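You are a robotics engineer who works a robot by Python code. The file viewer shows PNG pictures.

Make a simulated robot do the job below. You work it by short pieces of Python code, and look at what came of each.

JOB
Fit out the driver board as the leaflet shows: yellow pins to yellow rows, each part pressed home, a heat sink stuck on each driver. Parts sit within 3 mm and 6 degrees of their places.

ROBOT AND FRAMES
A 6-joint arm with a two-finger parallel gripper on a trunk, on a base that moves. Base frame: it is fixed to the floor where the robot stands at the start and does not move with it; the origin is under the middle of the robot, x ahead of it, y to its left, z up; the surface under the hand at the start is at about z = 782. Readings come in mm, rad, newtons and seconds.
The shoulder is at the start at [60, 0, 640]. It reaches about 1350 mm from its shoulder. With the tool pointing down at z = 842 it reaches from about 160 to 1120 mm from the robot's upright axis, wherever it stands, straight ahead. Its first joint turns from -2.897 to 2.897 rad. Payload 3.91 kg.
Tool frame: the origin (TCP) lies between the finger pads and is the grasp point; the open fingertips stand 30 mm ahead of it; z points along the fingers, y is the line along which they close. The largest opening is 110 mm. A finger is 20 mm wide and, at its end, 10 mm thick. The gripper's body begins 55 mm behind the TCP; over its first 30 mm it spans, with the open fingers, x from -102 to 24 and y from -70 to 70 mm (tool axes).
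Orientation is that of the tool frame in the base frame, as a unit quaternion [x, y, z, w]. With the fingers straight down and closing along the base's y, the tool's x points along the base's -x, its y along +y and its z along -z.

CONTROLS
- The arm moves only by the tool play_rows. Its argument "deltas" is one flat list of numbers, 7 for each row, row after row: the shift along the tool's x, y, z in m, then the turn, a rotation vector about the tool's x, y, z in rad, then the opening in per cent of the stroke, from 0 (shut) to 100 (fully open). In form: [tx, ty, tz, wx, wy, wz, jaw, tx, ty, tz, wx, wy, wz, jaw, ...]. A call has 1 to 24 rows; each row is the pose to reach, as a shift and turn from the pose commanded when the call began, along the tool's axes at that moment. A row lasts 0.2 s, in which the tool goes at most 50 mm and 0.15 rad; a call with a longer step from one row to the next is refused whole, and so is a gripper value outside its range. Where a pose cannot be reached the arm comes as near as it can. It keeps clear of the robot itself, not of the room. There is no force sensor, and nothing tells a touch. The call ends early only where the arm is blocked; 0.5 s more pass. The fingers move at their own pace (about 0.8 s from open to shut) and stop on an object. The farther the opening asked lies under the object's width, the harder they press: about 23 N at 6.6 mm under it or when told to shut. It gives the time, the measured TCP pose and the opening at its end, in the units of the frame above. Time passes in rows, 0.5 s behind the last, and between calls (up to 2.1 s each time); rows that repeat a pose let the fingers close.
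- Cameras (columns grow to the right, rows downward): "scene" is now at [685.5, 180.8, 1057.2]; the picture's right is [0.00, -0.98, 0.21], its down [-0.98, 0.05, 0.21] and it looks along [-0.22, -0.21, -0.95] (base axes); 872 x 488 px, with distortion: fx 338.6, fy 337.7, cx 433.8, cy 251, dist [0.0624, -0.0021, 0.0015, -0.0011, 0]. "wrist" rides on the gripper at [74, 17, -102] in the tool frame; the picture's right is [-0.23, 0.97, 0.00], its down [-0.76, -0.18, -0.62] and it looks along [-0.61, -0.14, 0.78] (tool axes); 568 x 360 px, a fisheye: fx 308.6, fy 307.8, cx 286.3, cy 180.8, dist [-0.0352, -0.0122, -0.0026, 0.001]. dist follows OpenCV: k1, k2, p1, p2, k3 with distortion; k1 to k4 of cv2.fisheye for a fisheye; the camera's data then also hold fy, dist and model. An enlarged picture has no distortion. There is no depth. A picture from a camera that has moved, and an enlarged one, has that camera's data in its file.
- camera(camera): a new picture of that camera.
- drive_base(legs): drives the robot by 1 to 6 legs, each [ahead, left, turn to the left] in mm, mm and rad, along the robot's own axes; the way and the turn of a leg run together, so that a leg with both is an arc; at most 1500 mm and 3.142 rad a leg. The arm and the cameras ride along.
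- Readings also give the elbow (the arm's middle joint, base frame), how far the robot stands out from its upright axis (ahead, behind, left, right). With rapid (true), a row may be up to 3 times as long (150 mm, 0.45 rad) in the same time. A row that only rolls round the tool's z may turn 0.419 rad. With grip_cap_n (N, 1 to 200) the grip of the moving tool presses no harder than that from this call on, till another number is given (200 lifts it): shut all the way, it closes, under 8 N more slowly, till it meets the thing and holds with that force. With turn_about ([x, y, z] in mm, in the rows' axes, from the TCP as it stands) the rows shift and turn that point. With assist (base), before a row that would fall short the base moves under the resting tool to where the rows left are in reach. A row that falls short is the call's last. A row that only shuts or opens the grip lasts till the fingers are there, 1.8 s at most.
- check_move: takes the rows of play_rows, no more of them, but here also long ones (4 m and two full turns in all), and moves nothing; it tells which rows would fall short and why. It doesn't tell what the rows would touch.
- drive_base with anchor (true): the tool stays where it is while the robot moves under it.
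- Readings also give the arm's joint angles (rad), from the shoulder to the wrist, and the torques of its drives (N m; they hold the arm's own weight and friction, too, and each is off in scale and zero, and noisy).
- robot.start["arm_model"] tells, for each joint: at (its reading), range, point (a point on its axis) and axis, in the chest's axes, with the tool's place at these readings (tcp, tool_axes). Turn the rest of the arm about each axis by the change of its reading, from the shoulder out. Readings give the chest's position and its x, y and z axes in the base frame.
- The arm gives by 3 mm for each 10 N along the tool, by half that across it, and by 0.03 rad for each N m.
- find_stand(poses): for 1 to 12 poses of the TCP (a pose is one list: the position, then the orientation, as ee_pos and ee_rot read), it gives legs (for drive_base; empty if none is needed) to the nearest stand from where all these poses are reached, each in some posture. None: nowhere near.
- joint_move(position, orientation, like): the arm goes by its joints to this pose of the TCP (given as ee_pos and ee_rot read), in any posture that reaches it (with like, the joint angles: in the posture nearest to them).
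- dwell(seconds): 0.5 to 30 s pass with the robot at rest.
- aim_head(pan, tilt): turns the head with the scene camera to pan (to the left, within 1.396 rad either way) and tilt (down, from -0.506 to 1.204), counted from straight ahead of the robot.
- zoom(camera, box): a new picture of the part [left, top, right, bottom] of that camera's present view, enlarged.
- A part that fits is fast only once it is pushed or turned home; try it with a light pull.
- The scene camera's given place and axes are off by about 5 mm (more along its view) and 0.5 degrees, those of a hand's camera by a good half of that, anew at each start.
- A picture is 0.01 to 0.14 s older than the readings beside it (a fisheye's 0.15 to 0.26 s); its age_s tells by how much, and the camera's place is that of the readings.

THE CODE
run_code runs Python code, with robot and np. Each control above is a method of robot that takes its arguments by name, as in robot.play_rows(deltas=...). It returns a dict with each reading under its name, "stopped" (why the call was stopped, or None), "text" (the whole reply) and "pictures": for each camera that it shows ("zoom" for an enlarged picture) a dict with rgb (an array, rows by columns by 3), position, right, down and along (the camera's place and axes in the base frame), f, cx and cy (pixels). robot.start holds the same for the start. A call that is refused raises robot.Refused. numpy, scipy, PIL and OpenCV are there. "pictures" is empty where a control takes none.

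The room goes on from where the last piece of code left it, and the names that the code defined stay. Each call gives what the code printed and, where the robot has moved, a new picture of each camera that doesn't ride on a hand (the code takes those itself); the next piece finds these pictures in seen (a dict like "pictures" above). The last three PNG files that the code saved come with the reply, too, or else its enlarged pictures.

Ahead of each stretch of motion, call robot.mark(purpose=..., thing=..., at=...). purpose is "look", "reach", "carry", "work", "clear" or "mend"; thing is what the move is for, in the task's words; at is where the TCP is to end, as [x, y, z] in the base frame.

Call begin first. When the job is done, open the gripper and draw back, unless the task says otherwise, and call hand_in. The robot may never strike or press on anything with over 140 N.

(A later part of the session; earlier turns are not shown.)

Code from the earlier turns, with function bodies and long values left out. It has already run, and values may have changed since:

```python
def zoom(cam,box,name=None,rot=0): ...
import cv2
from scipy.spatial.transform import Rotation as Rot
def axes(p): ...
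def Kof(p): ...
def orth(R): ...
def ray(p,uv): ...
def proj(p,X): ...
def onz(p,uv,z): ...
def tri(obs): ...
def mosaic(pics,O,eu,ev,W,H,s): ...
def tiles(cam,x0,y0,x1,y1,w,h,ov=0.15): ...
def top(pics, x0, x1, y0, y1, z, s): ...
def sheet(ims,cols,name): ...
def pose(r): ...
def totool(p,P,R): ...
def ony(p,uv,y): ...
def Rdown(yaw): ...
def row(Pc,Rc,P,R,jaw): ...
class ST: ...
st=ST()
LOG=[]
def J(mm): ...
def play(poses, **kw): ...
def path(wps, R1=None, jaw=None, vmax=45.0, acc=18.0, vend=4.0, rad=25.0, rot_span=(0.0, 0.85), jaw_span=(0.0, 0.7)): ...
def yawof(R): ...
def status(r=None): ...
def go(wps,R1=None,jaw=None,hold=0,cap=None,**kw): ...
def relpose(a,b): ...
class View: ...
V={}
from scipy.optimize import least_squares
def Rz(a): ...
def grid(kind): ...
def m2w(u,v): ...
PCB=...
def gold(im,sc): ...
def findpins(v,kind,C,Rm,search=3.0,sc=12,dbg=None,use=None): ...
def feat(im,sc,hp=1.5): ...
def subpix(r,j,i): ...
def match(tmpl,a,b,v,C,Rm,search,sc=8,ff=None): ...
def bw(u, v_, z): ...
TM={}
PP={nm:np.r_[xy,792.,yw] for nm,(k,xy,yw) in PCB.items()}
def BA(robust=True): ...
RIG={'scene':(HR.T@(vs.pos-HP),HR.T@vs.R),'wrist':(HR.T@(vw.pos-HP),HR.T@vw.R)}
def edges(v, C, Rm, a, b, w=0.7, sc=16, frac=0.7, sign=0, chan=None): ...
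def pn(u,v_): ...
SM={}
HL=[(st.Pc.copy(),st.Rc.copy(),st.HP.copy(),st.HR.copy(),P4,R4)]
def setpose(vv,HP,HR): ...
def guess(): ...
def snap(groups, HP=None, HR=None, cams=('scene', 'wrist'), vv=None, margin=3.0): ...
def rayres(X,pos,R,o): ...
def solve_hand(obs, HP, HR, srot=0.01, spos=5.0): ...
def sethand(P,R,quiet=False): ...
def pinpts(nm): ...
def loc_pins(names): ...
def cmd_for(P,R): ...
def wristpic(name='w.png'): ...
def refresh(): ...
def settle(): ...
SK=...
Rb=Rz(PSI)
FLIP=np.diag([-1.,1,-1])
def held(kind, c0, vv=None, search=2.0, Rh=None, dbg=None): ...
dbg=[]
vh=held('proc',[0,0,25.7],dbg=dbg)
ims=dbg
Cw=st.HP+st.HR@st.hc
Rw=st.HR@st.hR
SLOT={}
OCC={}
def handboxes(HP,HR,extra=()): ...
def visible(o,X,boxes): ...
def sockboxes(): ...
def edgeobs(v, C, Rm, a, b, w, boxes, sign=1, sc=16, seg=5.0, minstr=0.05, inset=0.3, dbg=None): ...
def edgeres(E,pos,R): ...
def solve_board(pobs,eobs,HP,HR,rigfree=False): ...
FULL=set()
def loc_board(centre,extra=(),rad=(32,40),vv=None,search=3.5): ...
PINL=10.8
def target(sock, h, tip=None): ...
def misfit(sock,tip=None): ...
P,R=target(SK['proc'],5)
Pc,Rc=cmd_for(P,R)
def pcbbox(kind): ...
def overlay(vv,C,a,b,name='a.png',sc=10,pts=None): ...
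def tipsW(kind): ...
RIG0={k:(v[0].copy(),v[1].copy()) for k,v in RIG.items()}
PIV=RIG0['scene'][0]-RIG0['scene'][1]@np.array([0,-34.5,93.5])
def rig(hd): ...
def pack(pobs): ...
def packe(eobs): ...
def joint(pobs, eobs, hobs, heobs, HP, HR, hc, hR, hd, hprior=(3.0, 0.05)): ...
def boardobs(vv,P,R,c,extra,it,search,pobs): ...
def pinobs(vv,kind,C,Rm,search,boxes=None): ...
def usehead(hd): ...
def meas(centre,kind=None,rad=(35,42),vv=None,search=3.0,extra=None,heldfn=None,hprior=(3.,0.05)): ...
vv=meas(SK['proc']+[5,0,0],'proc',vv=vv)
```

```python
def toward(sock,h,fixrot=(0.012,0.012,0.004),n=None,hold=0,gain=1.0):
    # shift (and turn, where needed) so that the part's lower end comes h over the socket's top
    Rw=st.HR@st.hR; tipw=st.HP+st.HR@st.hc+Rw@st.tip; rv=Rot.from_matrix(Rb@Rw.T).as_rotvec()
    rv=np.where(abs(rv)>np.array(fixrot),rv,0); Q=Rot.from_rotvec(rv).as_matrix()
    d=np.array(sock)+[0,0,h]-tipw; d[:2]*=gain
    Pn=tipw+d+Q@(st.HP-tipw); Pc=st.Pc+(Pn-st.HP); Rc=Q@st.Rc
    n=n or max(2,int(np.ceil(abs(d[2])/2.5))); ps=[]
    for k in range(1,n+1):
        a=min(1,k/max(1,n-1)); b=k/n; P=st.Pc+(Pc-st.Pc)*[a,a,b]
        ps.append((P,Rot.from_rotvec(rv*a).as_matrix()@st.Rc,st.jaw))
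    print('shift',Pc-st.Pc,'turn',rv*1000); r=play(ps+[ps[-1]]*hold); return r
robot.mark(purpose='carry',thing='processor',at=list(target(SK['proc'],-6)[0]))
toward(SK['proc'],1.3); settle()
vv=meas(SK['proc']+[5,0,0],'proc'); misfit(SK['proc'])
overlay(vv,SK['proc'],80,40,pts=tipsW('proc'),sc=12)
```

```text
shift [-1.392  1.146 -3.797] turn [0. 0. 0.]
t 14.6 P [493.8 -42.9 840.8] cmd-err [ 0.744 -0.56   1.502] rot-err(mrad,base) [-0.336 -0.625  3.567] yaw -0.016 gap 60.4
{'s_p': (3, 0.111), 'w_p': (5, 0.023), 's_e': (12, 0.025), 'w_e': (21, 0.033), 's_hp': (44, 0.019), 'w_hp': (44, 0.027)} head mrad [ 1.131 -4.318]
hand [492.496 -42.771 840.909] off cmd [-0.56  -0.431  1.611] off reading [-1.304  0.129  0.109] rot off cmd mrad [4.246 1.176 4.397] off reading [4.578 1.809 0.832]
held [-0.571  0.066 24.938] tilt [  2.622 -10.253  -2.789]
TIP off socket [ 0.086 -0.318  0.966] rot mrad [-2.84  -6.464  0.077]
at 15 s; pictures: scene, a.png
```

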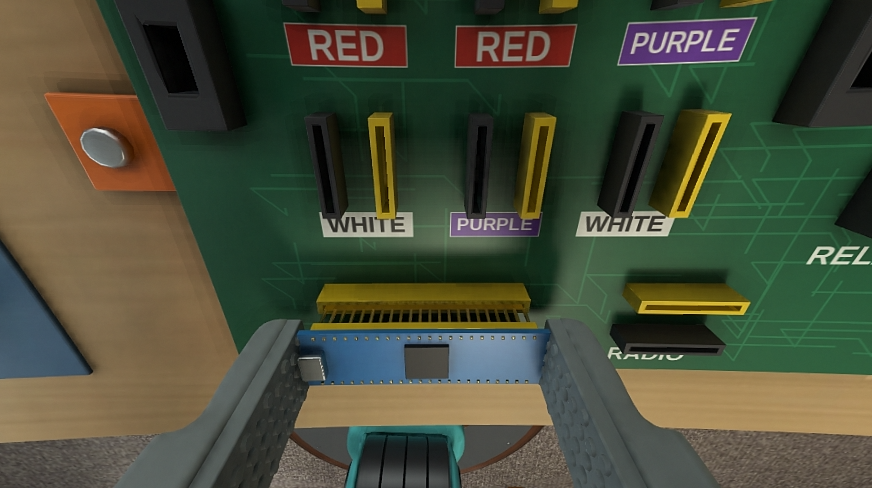

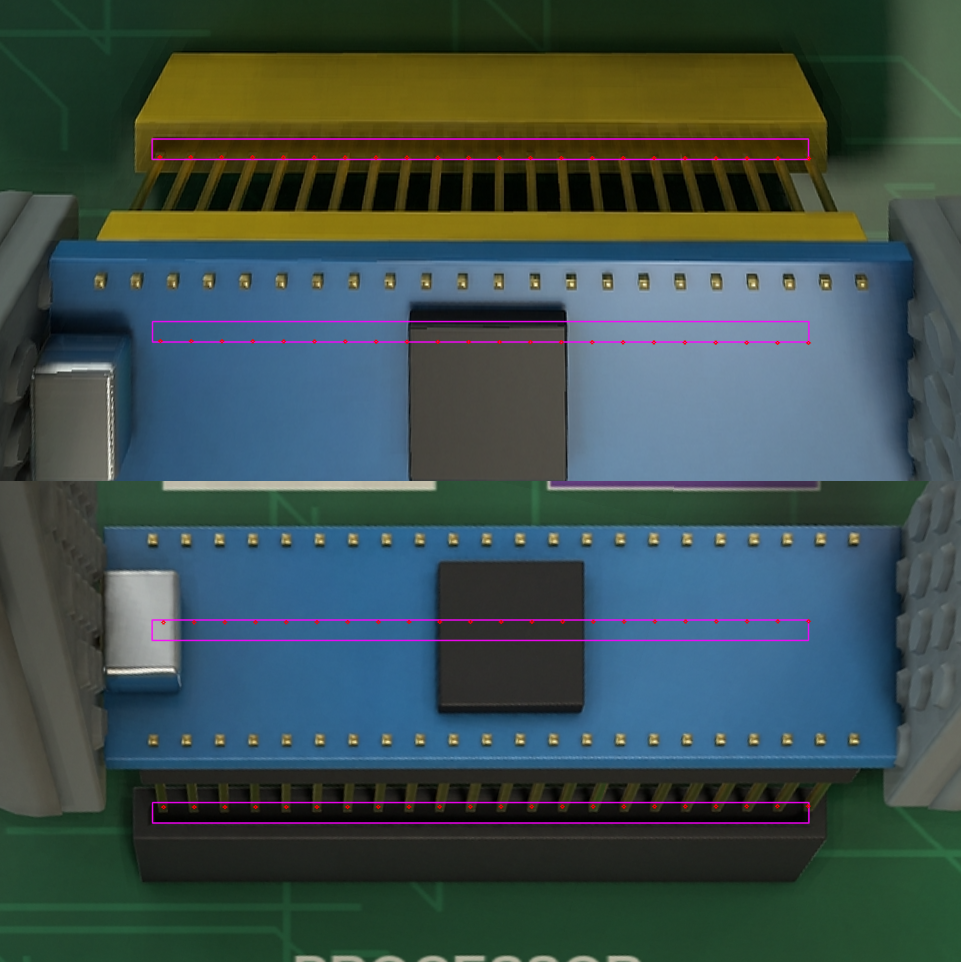

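```python
def enter(sock,h,step=2.0,hold=0):
    Rw=st.HR@st.hR; tipw=st.HP+st.HR@st.hc+Rw@st.tip; d=np.array(sock)+[0,0,h]-tipw
    n=int(np.ceil(abs(d[2])/step)); ps=[(st.Pc+[d[0],d[1],-0.15],st.Rc,st.jaw)] if np.hypot(*d[:2])>0.12 else []
    ps+=[(st.Pc+[d[0],d[1],d[2]*k/n],st.Rc,st.jaw) for k in range(1,n+1)]
    print('shift',d); return play(ps+[ps[-1]]*hold)
robot.mark(purpose='work',thing='processor',at=list(target(SK['proc'],-6)[0]))
print(st.r['joint torques'])
enter(SK['proc'],-3.5); settle(); print(st.r['joint torques'])
FULL.add('proc')
vv=meas(SK['proc']+[15,-10,0],'proc',rad=(42,52)); misfit(SK['proc'])
overlay(vv,SK['proc'],80,40,pts=tipsW('proc'),sc=12)
```

```text
[-0.28, -10.91, -1.63, -25.63, -0.14, 0.23, -0.1]
shift [-0.08   0.32  -4.466]
t 16.0 P [492.4 -44.  839.1] cmd-err [-0.576 -1.98   4.268] rot-err(mrad,base) [-0.375 -4.624  3.586] yaw -0.016 gap 60.4
[-0.43, -8.79, -1.47, -19.42, -0.11, 1.35, -0.1]
{'s_p': (6, 0.074), 'w_p': (7, 0.029), 's_e': (84, 0.024), 'w_e': (51, 0.032), 's_hp': (44, 0.02), 'w_hp': (44, 0.031)} head mrad [ 1.006 -4.75 ]
hand [492.257 -42.844 839.285] off cmd [-0.719 -0.824  4.453] off reading [-0.143  1.156  0.185] rot off cmd mrad [ 3.983 -2.921  3.845] off reading [4.354 1.712 0.269]
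held [-0.651  0.087 24.995] tilt [  2.388 -11.556  -2.47 ]
TIP off socket [ 0.089 -0.384 -0.712] rot mrad [ -3.255 -11.866  -0.166]
at 16 s; pictures: scene, a.png
```

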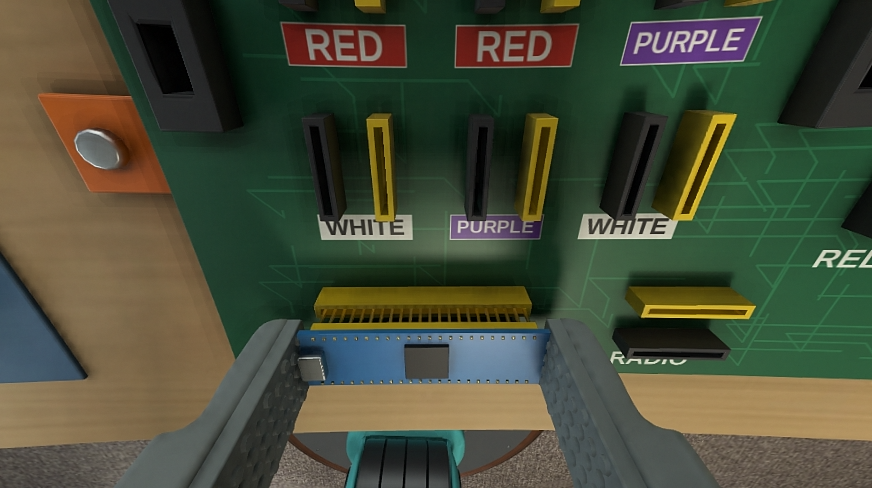

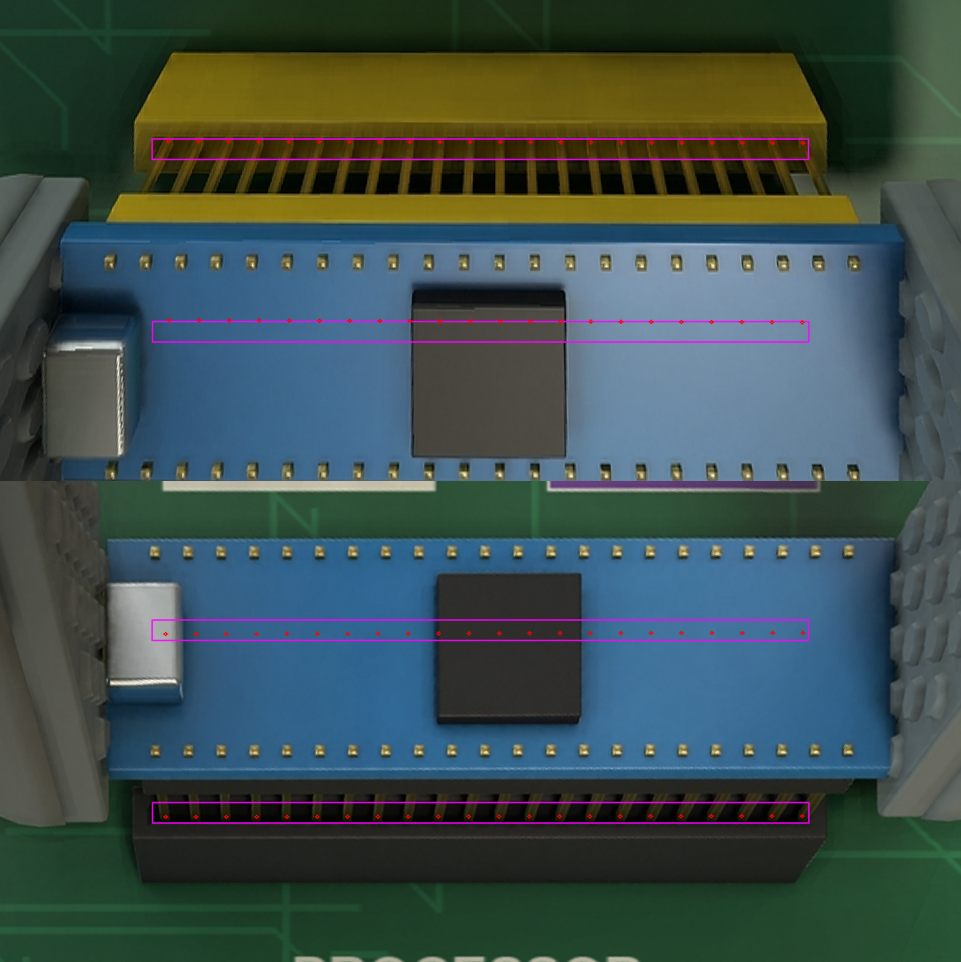

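```python
P0_=st.Pc.copy()
play([(P0_+[0,0.5,0.5],st.Rc,st.jaw),(P0_+[0,0.9,0.5],st.Rc,st.jaw),(P0_+[0,0.9,-1],st.Rc,st.jaw),(P0_+[0,0.9,-2.5],st.Rc,st.jaw)]); settle(); print(st.r['joint torques'])
Pr,Rr=pose(st.r); st.off=Pr+[-1.3,0.5,0.3]-st.Pc
vv=meas(SK['proc']+[15,-10,0],'proc',rad=(42,52)); misfit(SK['proc'])
overlay(vv,SK['proc'],80,40,pts=tipsW('proc'),sc=12)
```

```text
t 17.6 P [493.7 -42.6 838.5] cmd-err [ 0.724 -1.48   6.168] rot-err(mrad,base) [-2.394 -6.605  3.598] yaw -0.016 gap 60.4
[-1.23, -7.1, -1.27, -16.77, 0.71, 1.35, -0.08]
{'s_p': (5, 0.084), 'w_p': (7, 0.036), 's_e': (81, 0.025), 'w_e': (52, 0.031), 's_hp': (44, 0.022), 'w_hp': (44, 0.031)} head mrad [ 1.109 -4.551]
hand [492.318 -42.27  838.534] off cmd [-0.658 -1.15   6.201] off reading [-1.382  0.33   0.034] rot off cmd mrad [ 0.799 -2.973  3.906] off reading [3.186 3.638 0.313]
held [-0.589  0.041 24.977] tilt [  2.999 -10.695  -2.83 ]
TIP off socket [ 0.073  0.038 -1.445] rot mrad [ -5.827 -11.122  -0.455]
at 18 s; pictures: scene, a.png
```

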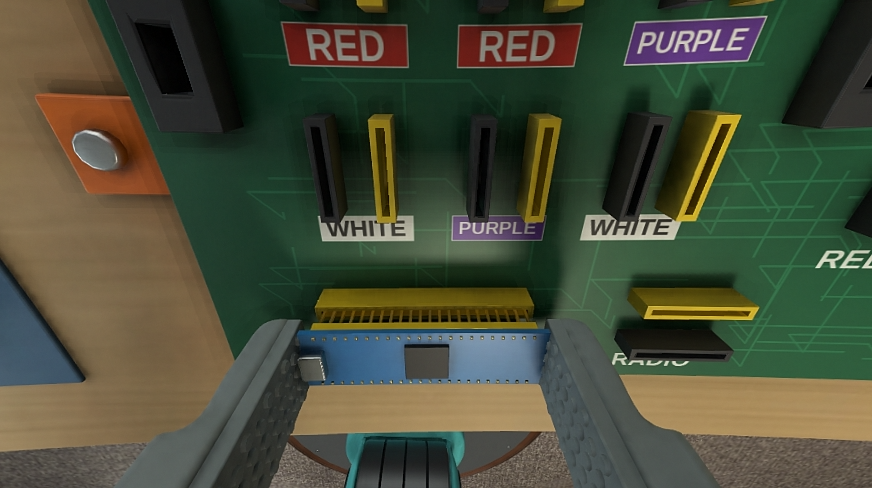

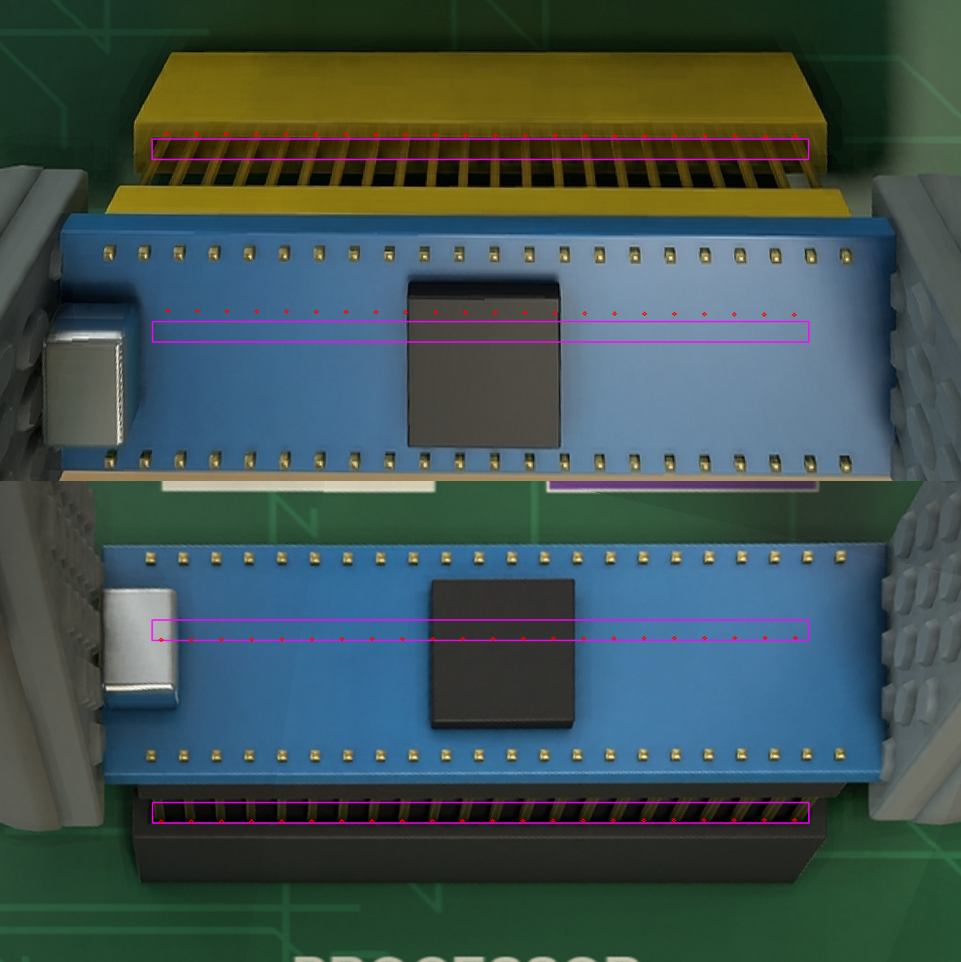

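```python
def press(dz,step=2.0,hold=0,dxy=(0,0)):
    n=int(np.ceil(abs(dz)/step)); ps=[(st.Pc+np.array([dxy[0],dxy[1],-dz])*k/n,st.Rc,st.jaw) for k in range(1,n+1)]
    return play(ps+[ps[-1]]*hold)
def byreading():
    Pr,Rr=pose(st.r); st.off=Pr+[-1.4,0.55,0.4]-st.Pc; st.roff=Rot.from_rotvec([0.0035,0.0015,0.0005]).as_matrix()@Rr@st.Rc.T
press(7.5); settle(); print(st.r['joint torques']); byreading()
vv=meas(SK['proc']+[15,-10,0],'proc',rad=(42,52)); misfit(SK['proc'])
overlay(vv,SK['proc'],80,40,sc=12)
```

```text
t 19.3 P [495.  -41.9 832.6] cmd-err [ 2.024 -0.78   7.768] rot-err(mrad,base) [-0.394 -6.624  3.596] yaw -0.016 gap 60.4
[-1.8, -4.33, -1.75, -13.5, 0.85, 0.86, -0.06]
{'s_p': (5, 0.079), 'w_p': (7, 0.029), 's_e': (84, 0.021), 'w_e': (53, 0.035), 's_hp': (44, 0.014), 'w_hp': (44, 0.025)} head mrad [ 1.106 -4.731]
hand [492.324 -42.013 833.593] off cmd [-0.652 -0.893  8.761] off reading [-2.676 -0.113  0.993] rot off cmd mrad [ 2.057 -2.98   3.924] off reading [2.443 3.649 0.336]
held [-0.623  0.047 24.939] tilt [  3.615 -10.916  -2.317]
TIP off socket [ 0.111  0.352 -6.348] rot mrad [ -3.953 -11.322   0.073]
at 19 s; pictures: scene, a.png
```

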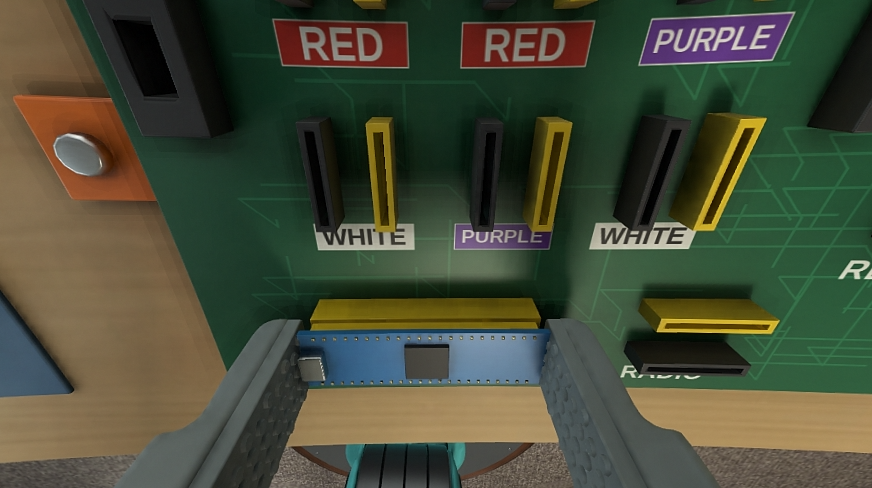

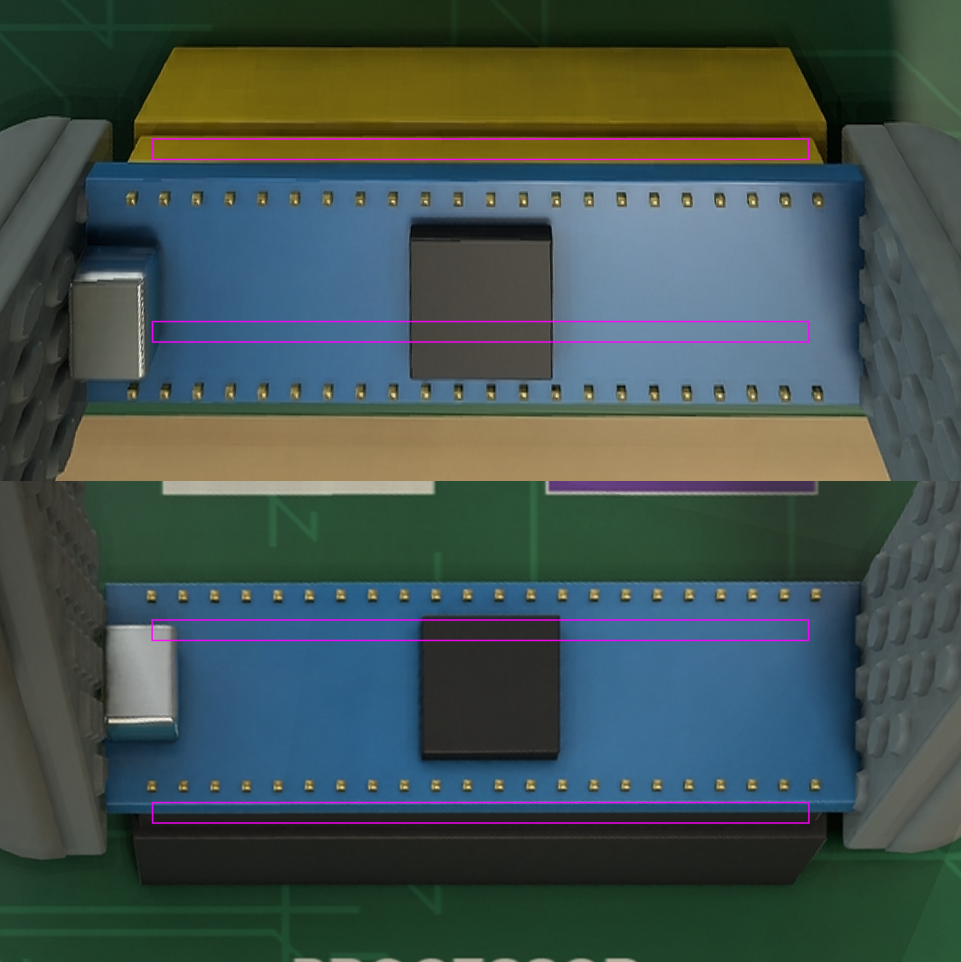

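```python
SEAT=-6.35
for nm,(a,b) in (('radio',(31.2,18)),('red1',(15.2,20.3)),('purple1',(15.2,20.3)),('proc',(61,17.8))):
    for vn in('S2','S3','W4'):
        e,im=edges(V[vn],PP[nm][:3]-[0,0,0.35],Rz(PP[nm][3]),a,b,w=1.0); print(nm,vn,e)
def blend(C,a,b,yaw,sc,names=('S2','W2')):
    o=[V[n].patch(C,a,b,sc,Rz(yaw),usebase=True)[0].astype(np.float32) for n in names]
    g=[np.clip(x.mean(2)/x.mean()*110,0,255) for x in o]
    return np.stack([g[0],g[1],g[1]],2).astype(np.uint8)
def zscan(xy,zs,a,b,yaw,names=('S2','W2'),sc=6):
    o=V[names[0]].pos; X=np.r_[xy,790.]; best=[]
    for z in zs:
        C=o+(X-o)*(z-o[2])/(790-o[2])
        f=[feat(V[n].patch(C,a,b,sc,Rz(yaw),usebase=True)[0],sc,0.8) for n in names]
        f=[np.hypot(cv2.Sobel(x,cv2.CV_32F,1,0),cv2.Sobel(x,cv2.CV_32F,0,1)) for x in f]
        best.append((np.corrcoef(f[0].ravel(),f[1].ravel())[0,1],z,C))
    best.sort(key=lambda t:-t[0]); return best[0]
CAND={'hs_a':(m2w(923,229),16,16,-0.03),'hs_b':(m2w(925,728),16,16,0),'hs_c':(m2w(319,748),16,16,0),'hs_d':(m2w(316,1078),16,16,0),'hs_e':(m2w(288,1568),16,16,0),'hs_f':(m2w(1337,1563),16,16,0.25),
 'term_a':(m2w(1319,716),13,24,0),'term_b':(m2w(1321,1411),13,24,0.18),'relay':(m2w(836,950),27,19,0),'f15':(m2w(1100,963),21,7,0),'f10':(m2w(1349,968),21,7,0),'fan':(m2w(749,1494),60,60,0.16),'holder':(m2w(1213,948),92,24,0)}
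ims=[]
for n,(xy,a,b,yw) in CAND.items():
    names=('S2','S4') if n in('hs_e','hs_f','fan') else ('S2','W2')
    s=zscan(xy,np.arange(785,850,0.5),a,b,yw,names,sc=6 if a<40 else 3); print(n,round(s[0],2),s[2]); CAND[n]=(xy,a,b,yw,s[2])
    ims.append(blend(s[2],30 if a<40 else 100,30 if a<40 else 100,yw,10 if a<40 else 3,names))
sheet(ims,5,'a.png')
```

```text
radio S2 [ 15.441 -15.623   8.834  -8.853]
radio S3 [ 15.242 -15.441   8.863  -7.998]
radio W4 [ 15.555 -15.375   8.085  -9.071]
red1 S2 [  7.747  -7.717  10.137 -10.16 ]
red1 S3 [  7.997  -7.685  10.14  -10.169]
red1 W4 [  8.021  -7.617  10.253 -10.204]
purple1 S2 [  7.637  -8.22   10.161 -10.186]
purple1 S3 [  7.614  -8.499  10.453 -10.13 ]
purple1 W4 [ 6.625 -8.161 10.374 -9.822]
proc S2 [ 30.726 -30.477   8.903  -8.931]
proc S3 [ 31.043 -30.488   9.58   -8.877]
proc W4 [ 30.618 -30.472   8.894  -9.558]
hs_a 0.68 [753.168 195.175 794.   ]
hs_b 0.76 [654.794 194.808 793.5  ]
hs_c 0.87 [650.782 314.686 793.   ]
hs_d 0.84 [585.517 315.279 793.   ]
hs_e 0.9 [489.712 320.025 794.5  ]
hs_f 0.87 [490.33  113.604 794.   ]
term_a 0.77 [658.199 119.409 803.5  ]
term_b 0.47 [526.164 119.029 803.5  ]
relay 0.41 [616.517 209.96  813.5  ]
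f15 0.83 [610.987 160.939 802.5  ]
f10 0.83 [610.034 113.45  802.5  ]
fan 0.47 [526.744 223.246 827.5  ]
holder 0.56 [613.848 139.388 802.5  ]
at 19 s; pictures: a.png
```

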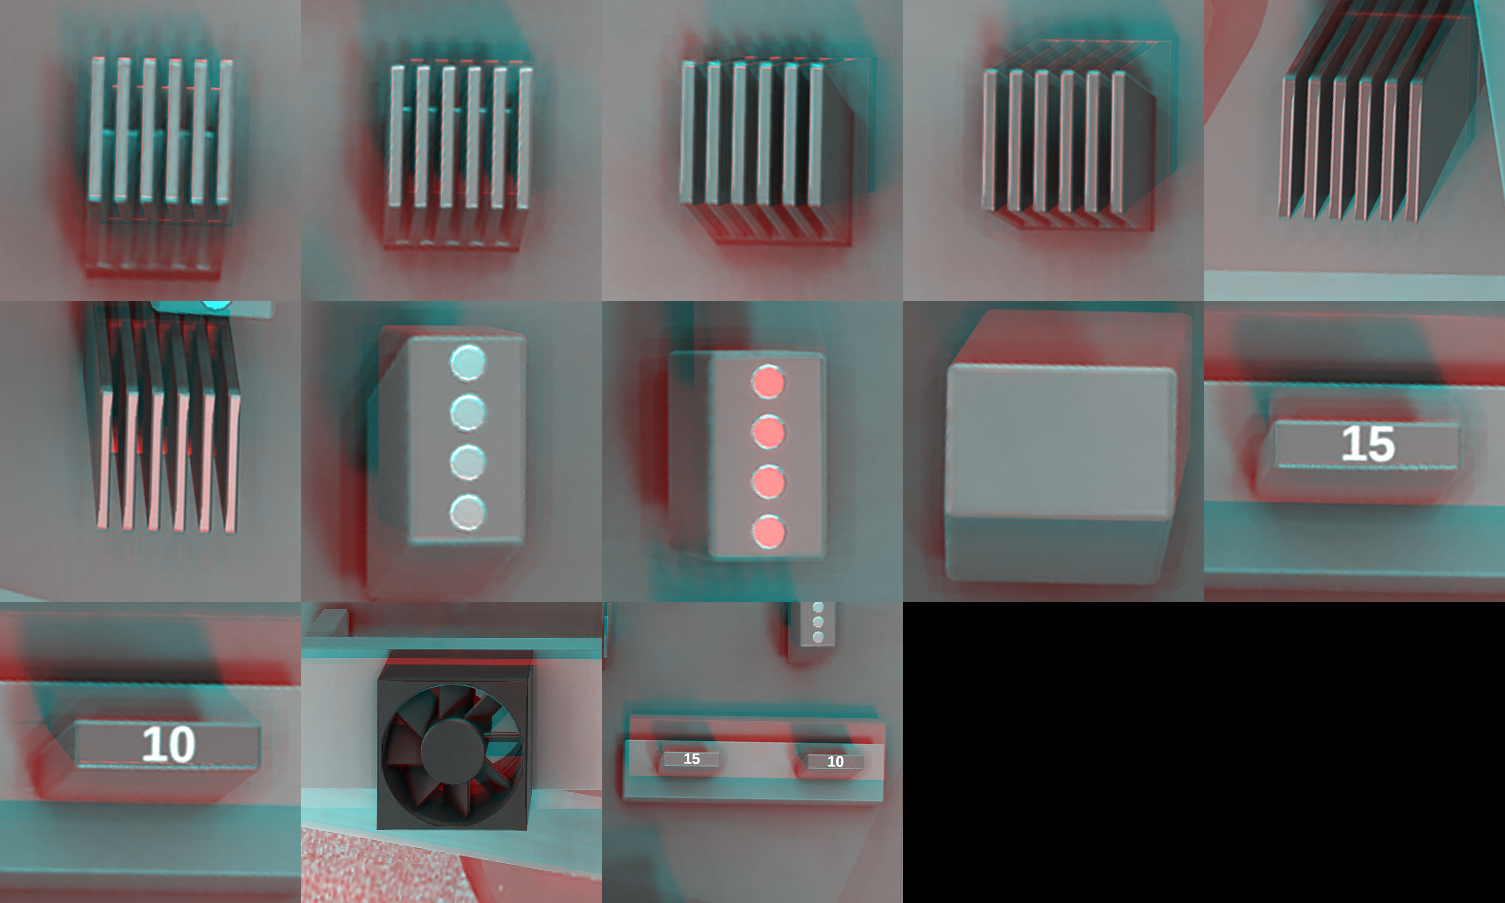

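```python
def meas_pins(names,PPs=None,search=3.):
    P,R=guess(); vv=snap([pinpts(n) for n in names]); hd=st.hd
    for it in range(3):
        obs=[]
        for n in names:
            Rm=Rz(PP[n][3]); o=pinobs(vv,PCB[n][0],PP[n][:3],Rm,search if it==0 else 0.7,handboxes(P,R) if it else None)
            obs+=[(c,Rm@g+PP[n][:3],q) for c,g,q in o]
        P,R,_,_,hd,info=joint(obs,{},[],{},P,R,np.zeros(3),np.eye(3),hd); usehead(hd); setpose(vv,P,R)
    print(info,'head',hd*1000); sethand(P,R); st.vv=vv; return vv
def seated(name,kind):
    h={'proc':(9.1,30.7),'radio':(9.2,15.7),'drv':(10.4,7.8)}[kind]
    OCC[name]=(SK[name]+[0,0,3.3],Rb,np.array([h[0]+0.3,h[1]+0.3,3.4])); FULL.add(name[:3] if name=='radio' else name)
def letgo(unload,gap):
    # take the pressure off, then open
    P=st.Pc+[0,0,unload]; ps=[((st.Pc+P)/2,st.Rc,st.jaw),(P,st.Rc,st.jaw),(P,st.Rc,J(gap))]
    return ps
def chain(ps,wps,R1,jaw,**kw):
    # continue the rows ps by a smooth path
    sv=(st.Pc,st.Rc,st.jaw); st.Pc,st.Rc,st.jaw=ps[-1]; q=path(wps,R1,jaw,**kw); st.Pc,st.Rc,st.jaw=sv; return ps+q
OFFM=np.array([-1.7,1.4,2.0]); ROFF=Rot.from_rotvec([0.005,-0.001,0.001]).as_matrix()
seated('proc','proc')
robot.mark(purpose='clear',thing='processor',at=list(st.HP+[0,0,30]))
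play(letgo(6.5,69)); status()
st.off=OFFM.copy(); st.roff=ROFF.copy()
G=np.r_[PP['radio'][:2],PP['radio'][2]-4.6+30]
Pc,Rc=cmd_for(G+[0,0,14],Rdown(PP['radio'][3]))
robot.mark(purpose='reach',thing='radio',at=list(G))
go([st.Pc+[0,0,50],[600,135,890],Pc+[0,0,35],Pc],Rc,J(44),rad=40,rot_span=(0.15,0.85),jaw_span=(0.2,0.7),vend=2); settle()
vv=meas_pins(['radio'])
sheet([v.patch(PP['radio'][:3],50,34,10,Rz(PP['radio'][3]))[0] for v in vv.values()],2,'a.png')
```

```text
t 20.3 P [491.2 -41.6 832.4] cmd-err [-1.776 -0.48   1.068] rot-err(mrad,base) [-0.375 -4.624  3.586] yaw -0.016 gap 69.2
t 23.6 P [766.5 255.4 829.7] cmd-err [ 1.722  0.411 -0.275] rot-err(mrad,base) [ 0.851 -2.674 -1.377] yaw -0.1641 gap 44.4
t 24.1 P [766.4 255.4 829.6] cmd-err [ 1.622  0.411 -0.375] rot-err(mrad,base) [ 0.851 -2.674 -1.377] yaw -0.1641 gap 44.4
{'s_p': (13, 0.015), 'w_p': (20, 0.016)} head [ 0.623 -5.673]
hand [763.672 256.308 830.479] off cmd [-1.106  1.318  0.505] off reading [-2.728  0.908  0.879] rot off cmd mrad [ 7.375  2.026 -0.456] off reading [6.526 4.694 0.932]
at 24 s; pictures: scene, a.png
```

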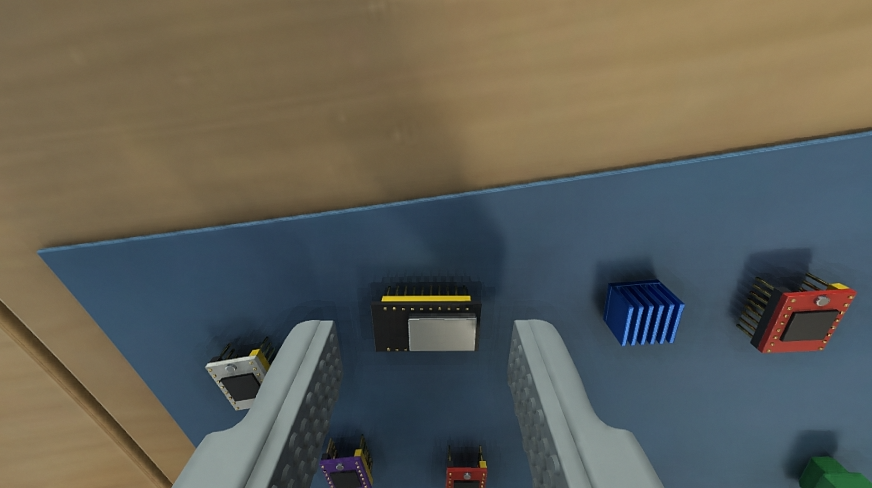

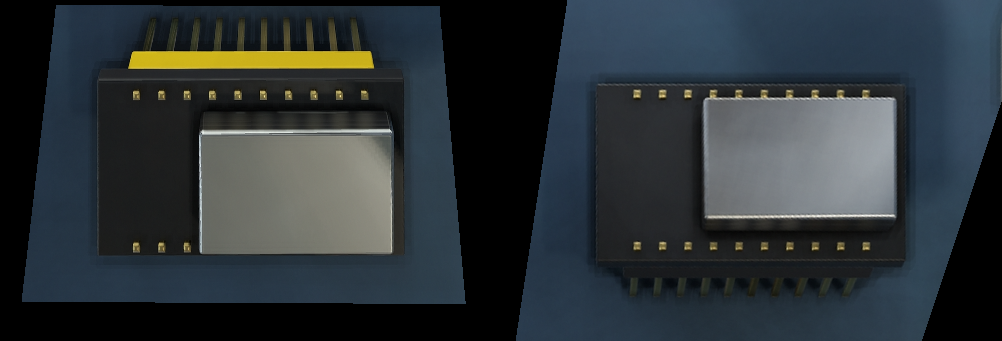

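```python
def pinobs(vv,kind,C,Rm,search,boxes=None):
    G=grid(kind); out=[]; boxes=list(boxes or [])
    if kind=='radio': boxes.append((C+Rm@[0,-4.9,1.2],Rm,np.array([6.7,10.2,1.7])))
    for cam,v in vv.items():
        use=None if not boxes else set(np.where(visible(v.pos,G@Rm.T+C,boxes))[0])
        o=findpins(v,kind,C,Rm,search=search,use=use)
        if len(o)>=4: out+=[(cam,G[k],o[k]) for k in o]
    return out
def grasp(G,width,thing,yaw=None,cap=None):
    Rc=st.Rc
    if yaw is not None and abs(yaw-yawof(st.HR))>0.015: Rc=Rz(yaw-yawof(st.HR))@st.Rc
    Pc=st.Pc+(np.array(G)-st.HP); robot.mark(purpose='reach',thing=thing,at=[float(x) for x in G])
    ps=path([Pc],Rc,vmax=9,vend=2); r=play(ps+[ps[-1]]+[(Pc,Rc,J(max(width-9,0)))],**({'grip_cap_n':cap} if cap else {})); status(); return r
OFFB=np.array([-0.6,-0.1,1.8]); ROFFB=Rot.from_rotvec([0.004,0.002,0.004]).as_matrix()
def carry(thing,sock,h,lift=60,via=([600,135,885],),depth=SEAT):
    st.off=OFFB.copy(); st.roff=ROFFB.copy()
    P,R=target(sock,h); Pc,Rc=cmd_for(P,R)
    robot.mark(purpose='carry',thing=thing,at=[float(x) for x in target(sock,depth)[0]])
    go([st.Pc+[0,0,lift]]+[np.array(v,float) for v in via]+[Pc+[0,0,40],Pc],Rc,rad=35,rot_span=(0.15,0.8),vend=1.5); settle()
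r=grasp(G,31,'radio',PP['radio'][3])
assert 28<r['finger_gap']<32.5
st.hc=np.array([0,0,25.2]); st.hR=FLIP.copy(); st.tip=np.array([0,0,-PINL])
carry('radio',SK['radio'],3.5)
vv=meas(SK['radio']+[12,0,0],'radio',rad=(42,45)); misfit(SK['radio'])
overlay(vv,SK['radio'],50,40,pts=tipsW('radio'),sc=12)
```

```text
t 25.3 P [764.1 256.5 818.7] cmd-err [-0.084  1.429  1.23 ] rot-err(mrad,base) [-0.979 -0.518 -1.382] yaw -0.1641 gap 30.1
t 29.0 P [ 492.8 -117.   841.2] cmd-err [ 0.514 -2.485 -0.703] rot-err(mrad,base) [1.982 0.014 0.   ] yaw -0.022 gap 30.0
t 29.5 P [ 492.9 -116.9  841.4] cmd-err [ 0.614 -2.385 -0.503] rot-err(mrad,base) [ 1.96  -1.986  0.004] yaw -0.022 gap 30.0
{'s_p': (4, 0.012), 'w_p': (1, 0.062), 's_e': (28, 0.034), 'w_e': (5, 0.013), 's_hp': (13, 0.02), 'w_hp': (13, 0.026)} head mrad [ 1.25  -5.531]
hand [ 491.451 -115.683  842.678] off cmd [-0.835 -1.168  0.774] off reading [-1.449  1.217  1.278] rot off cmd mrad [ 6.349  1.944 -2.274] off reading [ 4.391  3.932 -2.27 ]
held [-0.918  0.191 25.401] tilt [-22.478  -1.488   2.622]
TIP off socket [ 0.718 -1.045  2.276] rot mrad [-20.139  -1.417  -3.656]
at 29 s; pictures: scene, a.png
```

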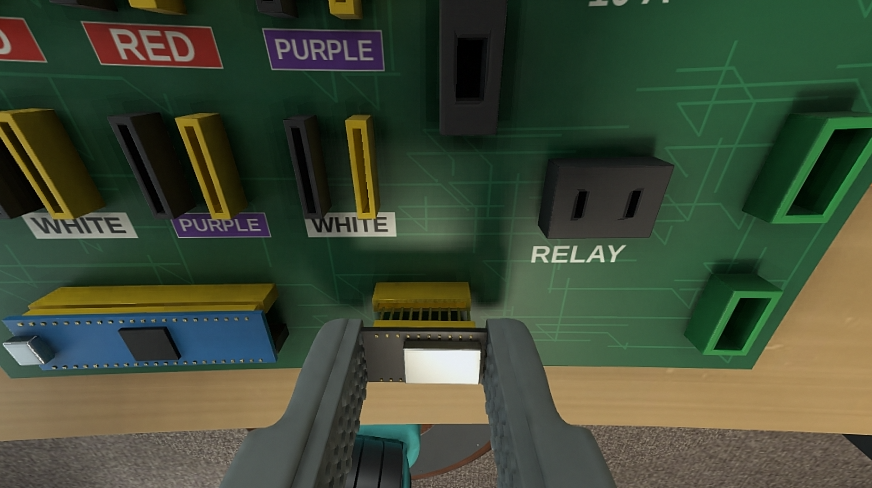

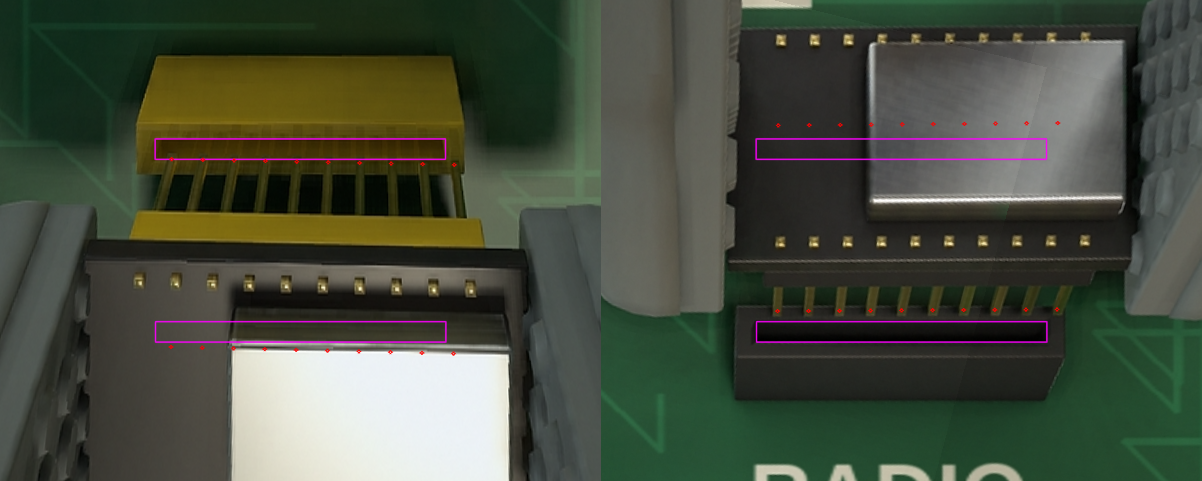

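```python
toward(SK['radio'],1.0,n=3,fixrot=(0.012,0.012,0.006)); settle()
vv=meas(SK['radio']+[12,0,0],'radio',rad=(42,55)); misfit(SK['radio'])
```

```text
shift [-0.699  0.328 -1.284] turn [20.161  0.     0.   ]
t 30.8 P [ 491.5 -115.9  842.2] cmd-err [-0.087 -1.713  1.58 ] rot-err(mrad,base) [ 1.82  -0.19  -1.981] yaw -0.024 gap 30.0
{'s_p': (6, 0.035), 'w_p': (1, 0.028), 's_e': (49, 0.028), 'w_e': (4, 0.049), 's_hp': (13, 0.03), 'w_hp': (13, 0.022)} head mrad [ 1.132 -5.492]
hand [ 490.185 -114.701  841.978] off cmd [-1.402 -0.514  1.358] off reading [-1.315  1.199 -0.222] rot off cmd mrad [ 6.726  3.432 -2.551] off reading [ 4.91   3.617 -0.567]
held [-0.928  0.202 25.419] tilt [-22.325  -2.863   3.098]
TIP off socket [-0.605  0.669  1.566] rot mrad [ 0.517 -0.948 -3.519]
at 31 s; pictures: scene, 380_zoom.png, 381_zoom.png, 382_zoom.png
```

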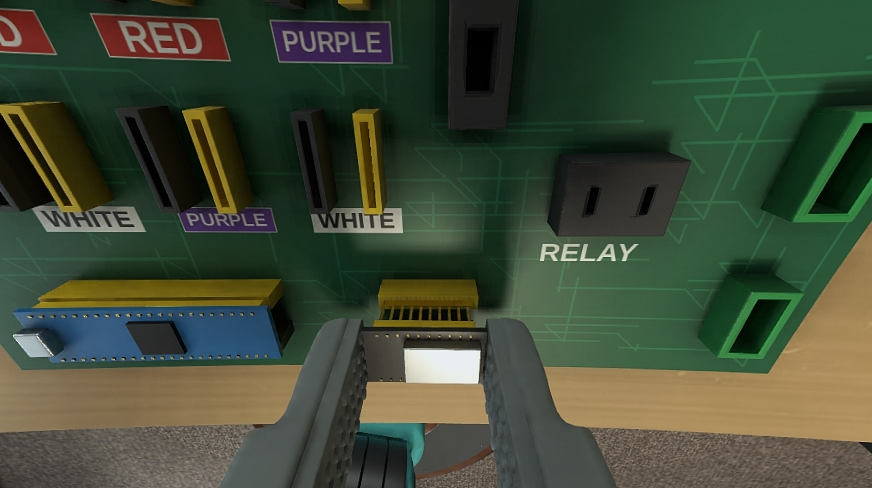

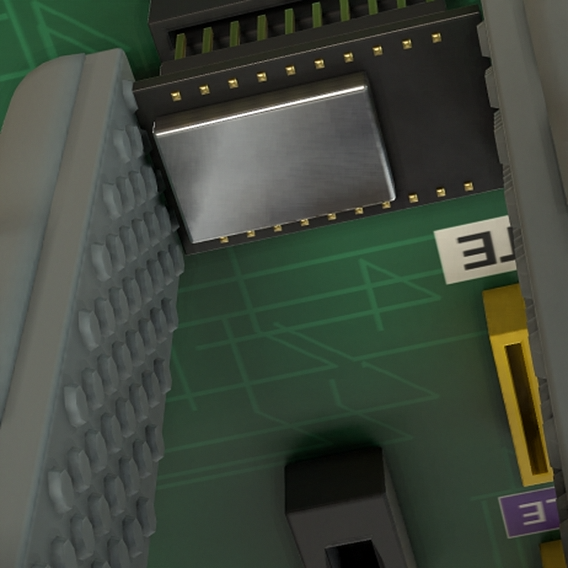

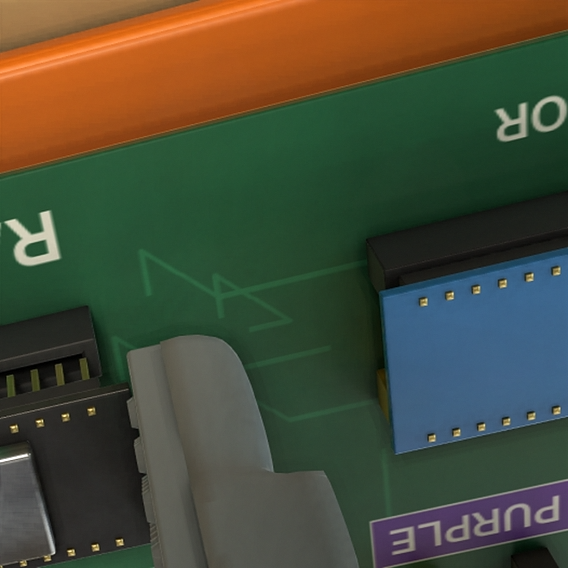

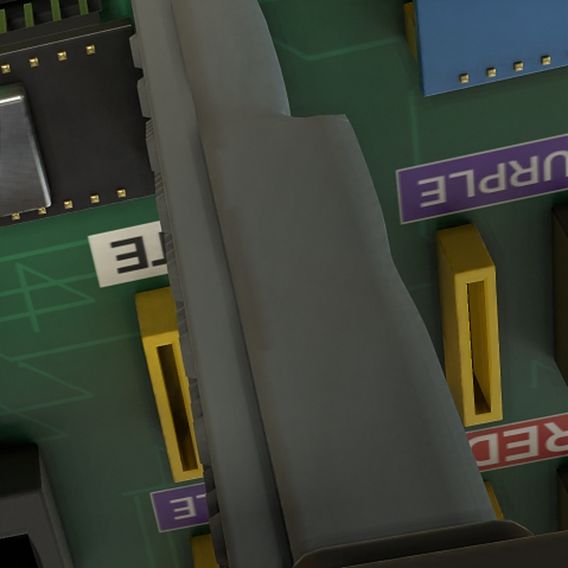

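```python
AM=robot.start['arm_model']; JI=[0,1,3,4,5,6]
def fk(q):
    R=np.eye(3); t=np.zeros(3); ax=[]; pt=[]
    for i in JI:
        a=R@np.array(AM['axis'][i]); a/=np.linalg.norm(a); p=R@np.array(AM['point'][i])+t; ax.append(a); pt.append(p)
        Q=Rot.from_rotvec(a*(q[i]-AM['at'][i])).as_matrix(); R=Q@R; t=Q@(t-p)+p
    P=R@np.array(AM['tcp'])+t
    Jm=np.array([np.r_[np.cross(a,P-p),a] for a,p in zip(ax,pt)]).T
    return P+np.array([61.2,1.1,638.9]),R@np.array(AM['tool_axes']).T,Jm
def ik(P,R,q0):
    q=np.array(q0,float)
    for _ in range(8):
        p,r_,Jm=fk(q); q[JI]+=np.linalg.solve(Jm,np.r_[P-p,Rot.from_matrix(R@r_.T).as_rotvec()])
    return q[JI]
q0=st.r['joint angles']; print(fk(q0)[0],fk(q0)[2][:3]/1000)
prev=None
for Pc_,Rc_,P_,R_,Pr_,Rr_ in HL:
    qc=ik(Pc_,Rc_,q0); qt=ik(P_,R_,q0)
    lg=[l for l in LOG if np.allclose(l[1],Pc_)]
    print(Pc_.round(1),'err',((qt-qc)*1000).round(1),'dcmd',None if prev is None else ((qc-prev)*1000).round(1),'enc-cmd',((np.array(lg[-1][6])[JI]-qc)*1000).round(1) if lg else None); prev=qc
```

```text
[ 488.859 -114.779  843.712] [[-0.115  0.197 -0.372  0.052 -0.197  0.   ]
 [-0.43  -0.054  0.104  0.18   0.057  0.   ]
 [-0.001 -0.445 -0.519  0.004 -0.001  0.   ]]
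[650. 193. 930.] err [-0.5 -1.2 -2.9  6.   2.5 -1.1] dcmd None enc-cmd [  0.7 -10.9   2.5   4.9  -3.   -0.6]
[695.2 184.9 831.7] err [-1.4 -4.7  1.3  7.2 -1.9  0.5] dcmd [  32.7  108.2   54.2   -0.1 -162.3 -140.3] enc-cmd [ -2.  -13.1   3.3   3.   -0.6   3.7]
[696.5 184.5 815.7] err [-0.7 -3.9  1.8  5.6  0.6 -6.3] dcmd [ -0.9  12.7  14.6  -7.2 -22.    2.3] enc-cmd [ -1.1 -11.8   2.7   2.2   3.4  -3.6]
[494.4 -43.5 843.1] err [ 1.9 -0.9 -3.   3.7  7.7 -7.5] dcmd [ 378.6 -392.6  366.2   -4.7   22.8 -138. ] enc-cmd [ 2.2 -8.2 -0.5  2.9  3.6 -5.6]
[493.1 -42.3 839.3] err [ 3.  -1.4 -2.   4.5  4.8 -9.3] dcmd [-2.3 -0.3  7.6 -0.  -7.3  2.4] enc-cmd [ 2.5 -7.9 -1.1  2.9  3.9 -5.9]
[493.  -42.  834.8] err [ 4.  -5.  -4.5  4.7  6.8 -9.9] dcmd [-0.7  2.7  6.4 -0.  -9.1  0.8] enc-cmd [  3.2 -12.6  -1.5   3.    3.9  -8.8]
[493.  -41.1 832.3] err [ 3.3 -6.1 -6.9  1.2 10.  -7.8] dcmd [-2.   1.5  3.6 -0.  -5.1  2.1] enc-cmd [  2.3 -12.1  -4.   -0.    6.   -5.9]
[493.  -41.1 824.8] err [  3.2  -8.  -10.3   2.6  15.4  -8.5] dcmd [  0.    5.1  10.3  -0.1 -15.4   0.2] enc-cmd [  2.2 -13.2  -8.3   0.1  12.4  -6.1]
[764.8 255.  830. ] err [-0.1 -1.4  1.   8.2 -0.2 -2.4] dcmd [-437.8  513.4 -597.9    7.6   85.4  577.3] enc-cmd [ -1.9 -13.6   7.6  -0.6  -6.1   3.6]
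[ 492.3 -114.5  841.9] err [ 5.6 -0.1 -1.4  6.2  5.  -5.8] dcmd [ 604.5 -504.7  557.1   -0.8  -58.3 -744.7] enc-cmd [ 4.5 -6.9  0.6  5.3  1.3 -3.7]
[ 491.6 -114.2  840.6] err [ 4.5 -1.2 -1.6  6.   7.9 -4.3] dcmd [  8.6   1.4   1.3  21.4   2.6 -17.4] enc-cmd [ 4.9 -8.3  1.2  4.9  1.7 -2.3]
at 31 s; pictures: none, as the robot has not moved
```

```python
toward(SK['radio'],0.7,n=3,fixrot=(0.03,0.03,0.012)); settle()
vv=meas(SK['radio']+[12,0,0],'radio',rad=(42,45)); misfit(SK['radio'])
overlay(vv,SK['radio'],50,40,pts=tipsW('radio'),sc=10)
```

```text
shift [ 0.593 -0.68  -0.866] turn [0. 0. 0.]
t 32.0 P [ 492.5 -115.1  842.1] cmd-err [ 0.32  -0.233  2.346] rot-err(mrad,base) [ 1.82  -0.19  -1.981] yaw -0.024 gap 30.0
{'s_p': (4, 0.036), 'w_p': (1, 0.021), 's_e': (32, 0.026), 'w_e': (2, 0.043), 's_hp': (13, 0.019), 'w_hp': (13, 0.025)} head mrad [ 1.242 -5.36 ]
hand [ 490.937 -114.896  841.923] off cmd [-1.243 -0.028  2.169] off reading [-1.563  0.204 -0.177] rot off cmd mrad [ 7.145  4.986 -2.463] off reading [ 5.331  5.171 -0.477]
held [-0.912  0.187 25.426] tilt [-22.325  -1.092   2.886]
TIP off socket [0.058 0.488 1.502] rot mrad [ 0.912  2.387 -3.618]
at 32 s; pictures: scene, a.png
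```

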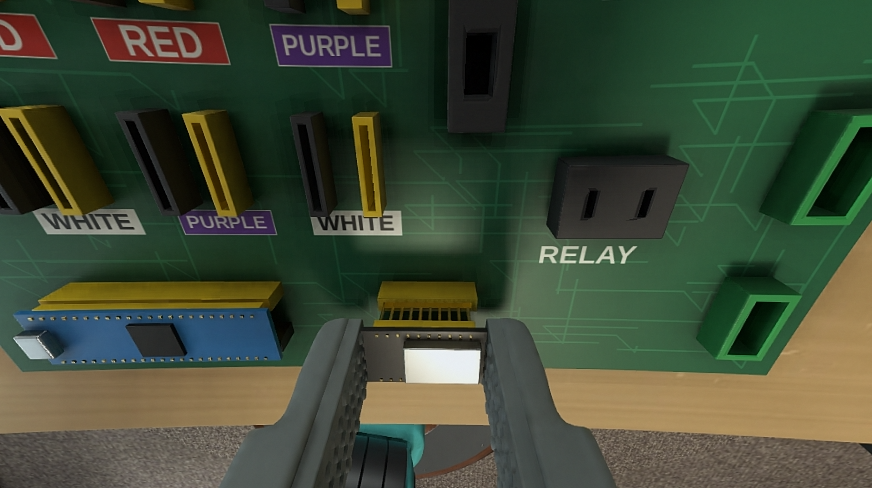

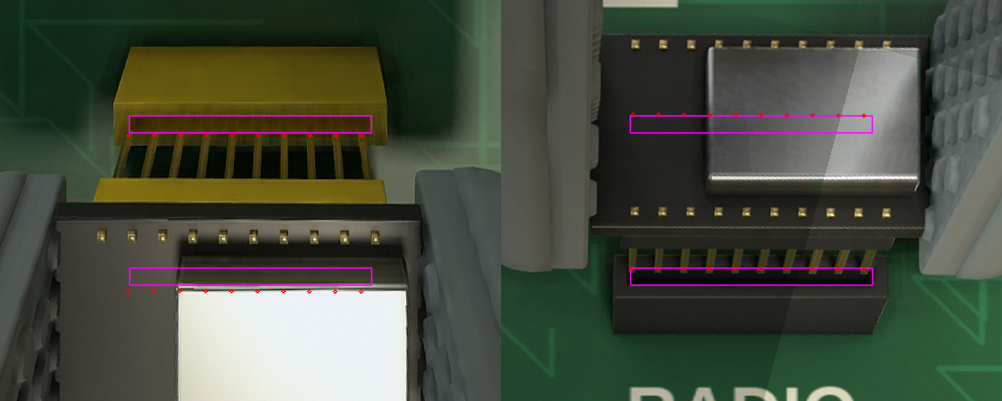

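```python
robot.mark(purpose='work',thing='radio',at=[float(x) for x in target(SK['radio'],SEAT)[0]])
enter(SK['radio']+[0,-0.05,0],-3.0,step=1.6); settle(); print(st.r['joint torques']); byreading()
FULL.add('rad')
vv=meas(SK['radio']+[12,0,0],'radio',rad=(42,45)); misfit(SK['radio'])
overlay(vv,SK['radio'],50,40,pts=tipsW('radio'),sc=10)
```

```text
shift [-0.066 -0.537 -4.502]
t 33.4 P [ 492.1 -116.1  838.5] cmd-err [-0.014 -0.696  3.248] rot-err(mrad,base) [-0.202 -2.167 -1.999] yaw -0.024 gap 30.0
[-0.94, -9.15, -1.29, -22.29, 0.31, 0.21, -0.01]
{'s_p': (4, 0.021), 'w_p': (2, 0.03), 's_e': (32, 0.027), 'w_e': (1, 0.072), 's_hp': (13, 0.027), 'w_hp': (13, 0.03)} head mrad [ 1.286 -5.755]
hand [ 490.827 -115.789  839.535] off cmd [-1.287 -0.384  4.283] off reading [-1.273  0.311  1.035] rot off cmd mrad [ 5.228  5.332 -2.262] off reading [ 5.438  7.493 -0.258]
held [-0.946  0.174 25.475] tilt [-23.067  -2.252   2.258]
TIP off socket [-0.002 -0.496 -0.937] rot mrad [-1.758  1.545 -4.053]
at 33 s; pictures: scene, a.png
```

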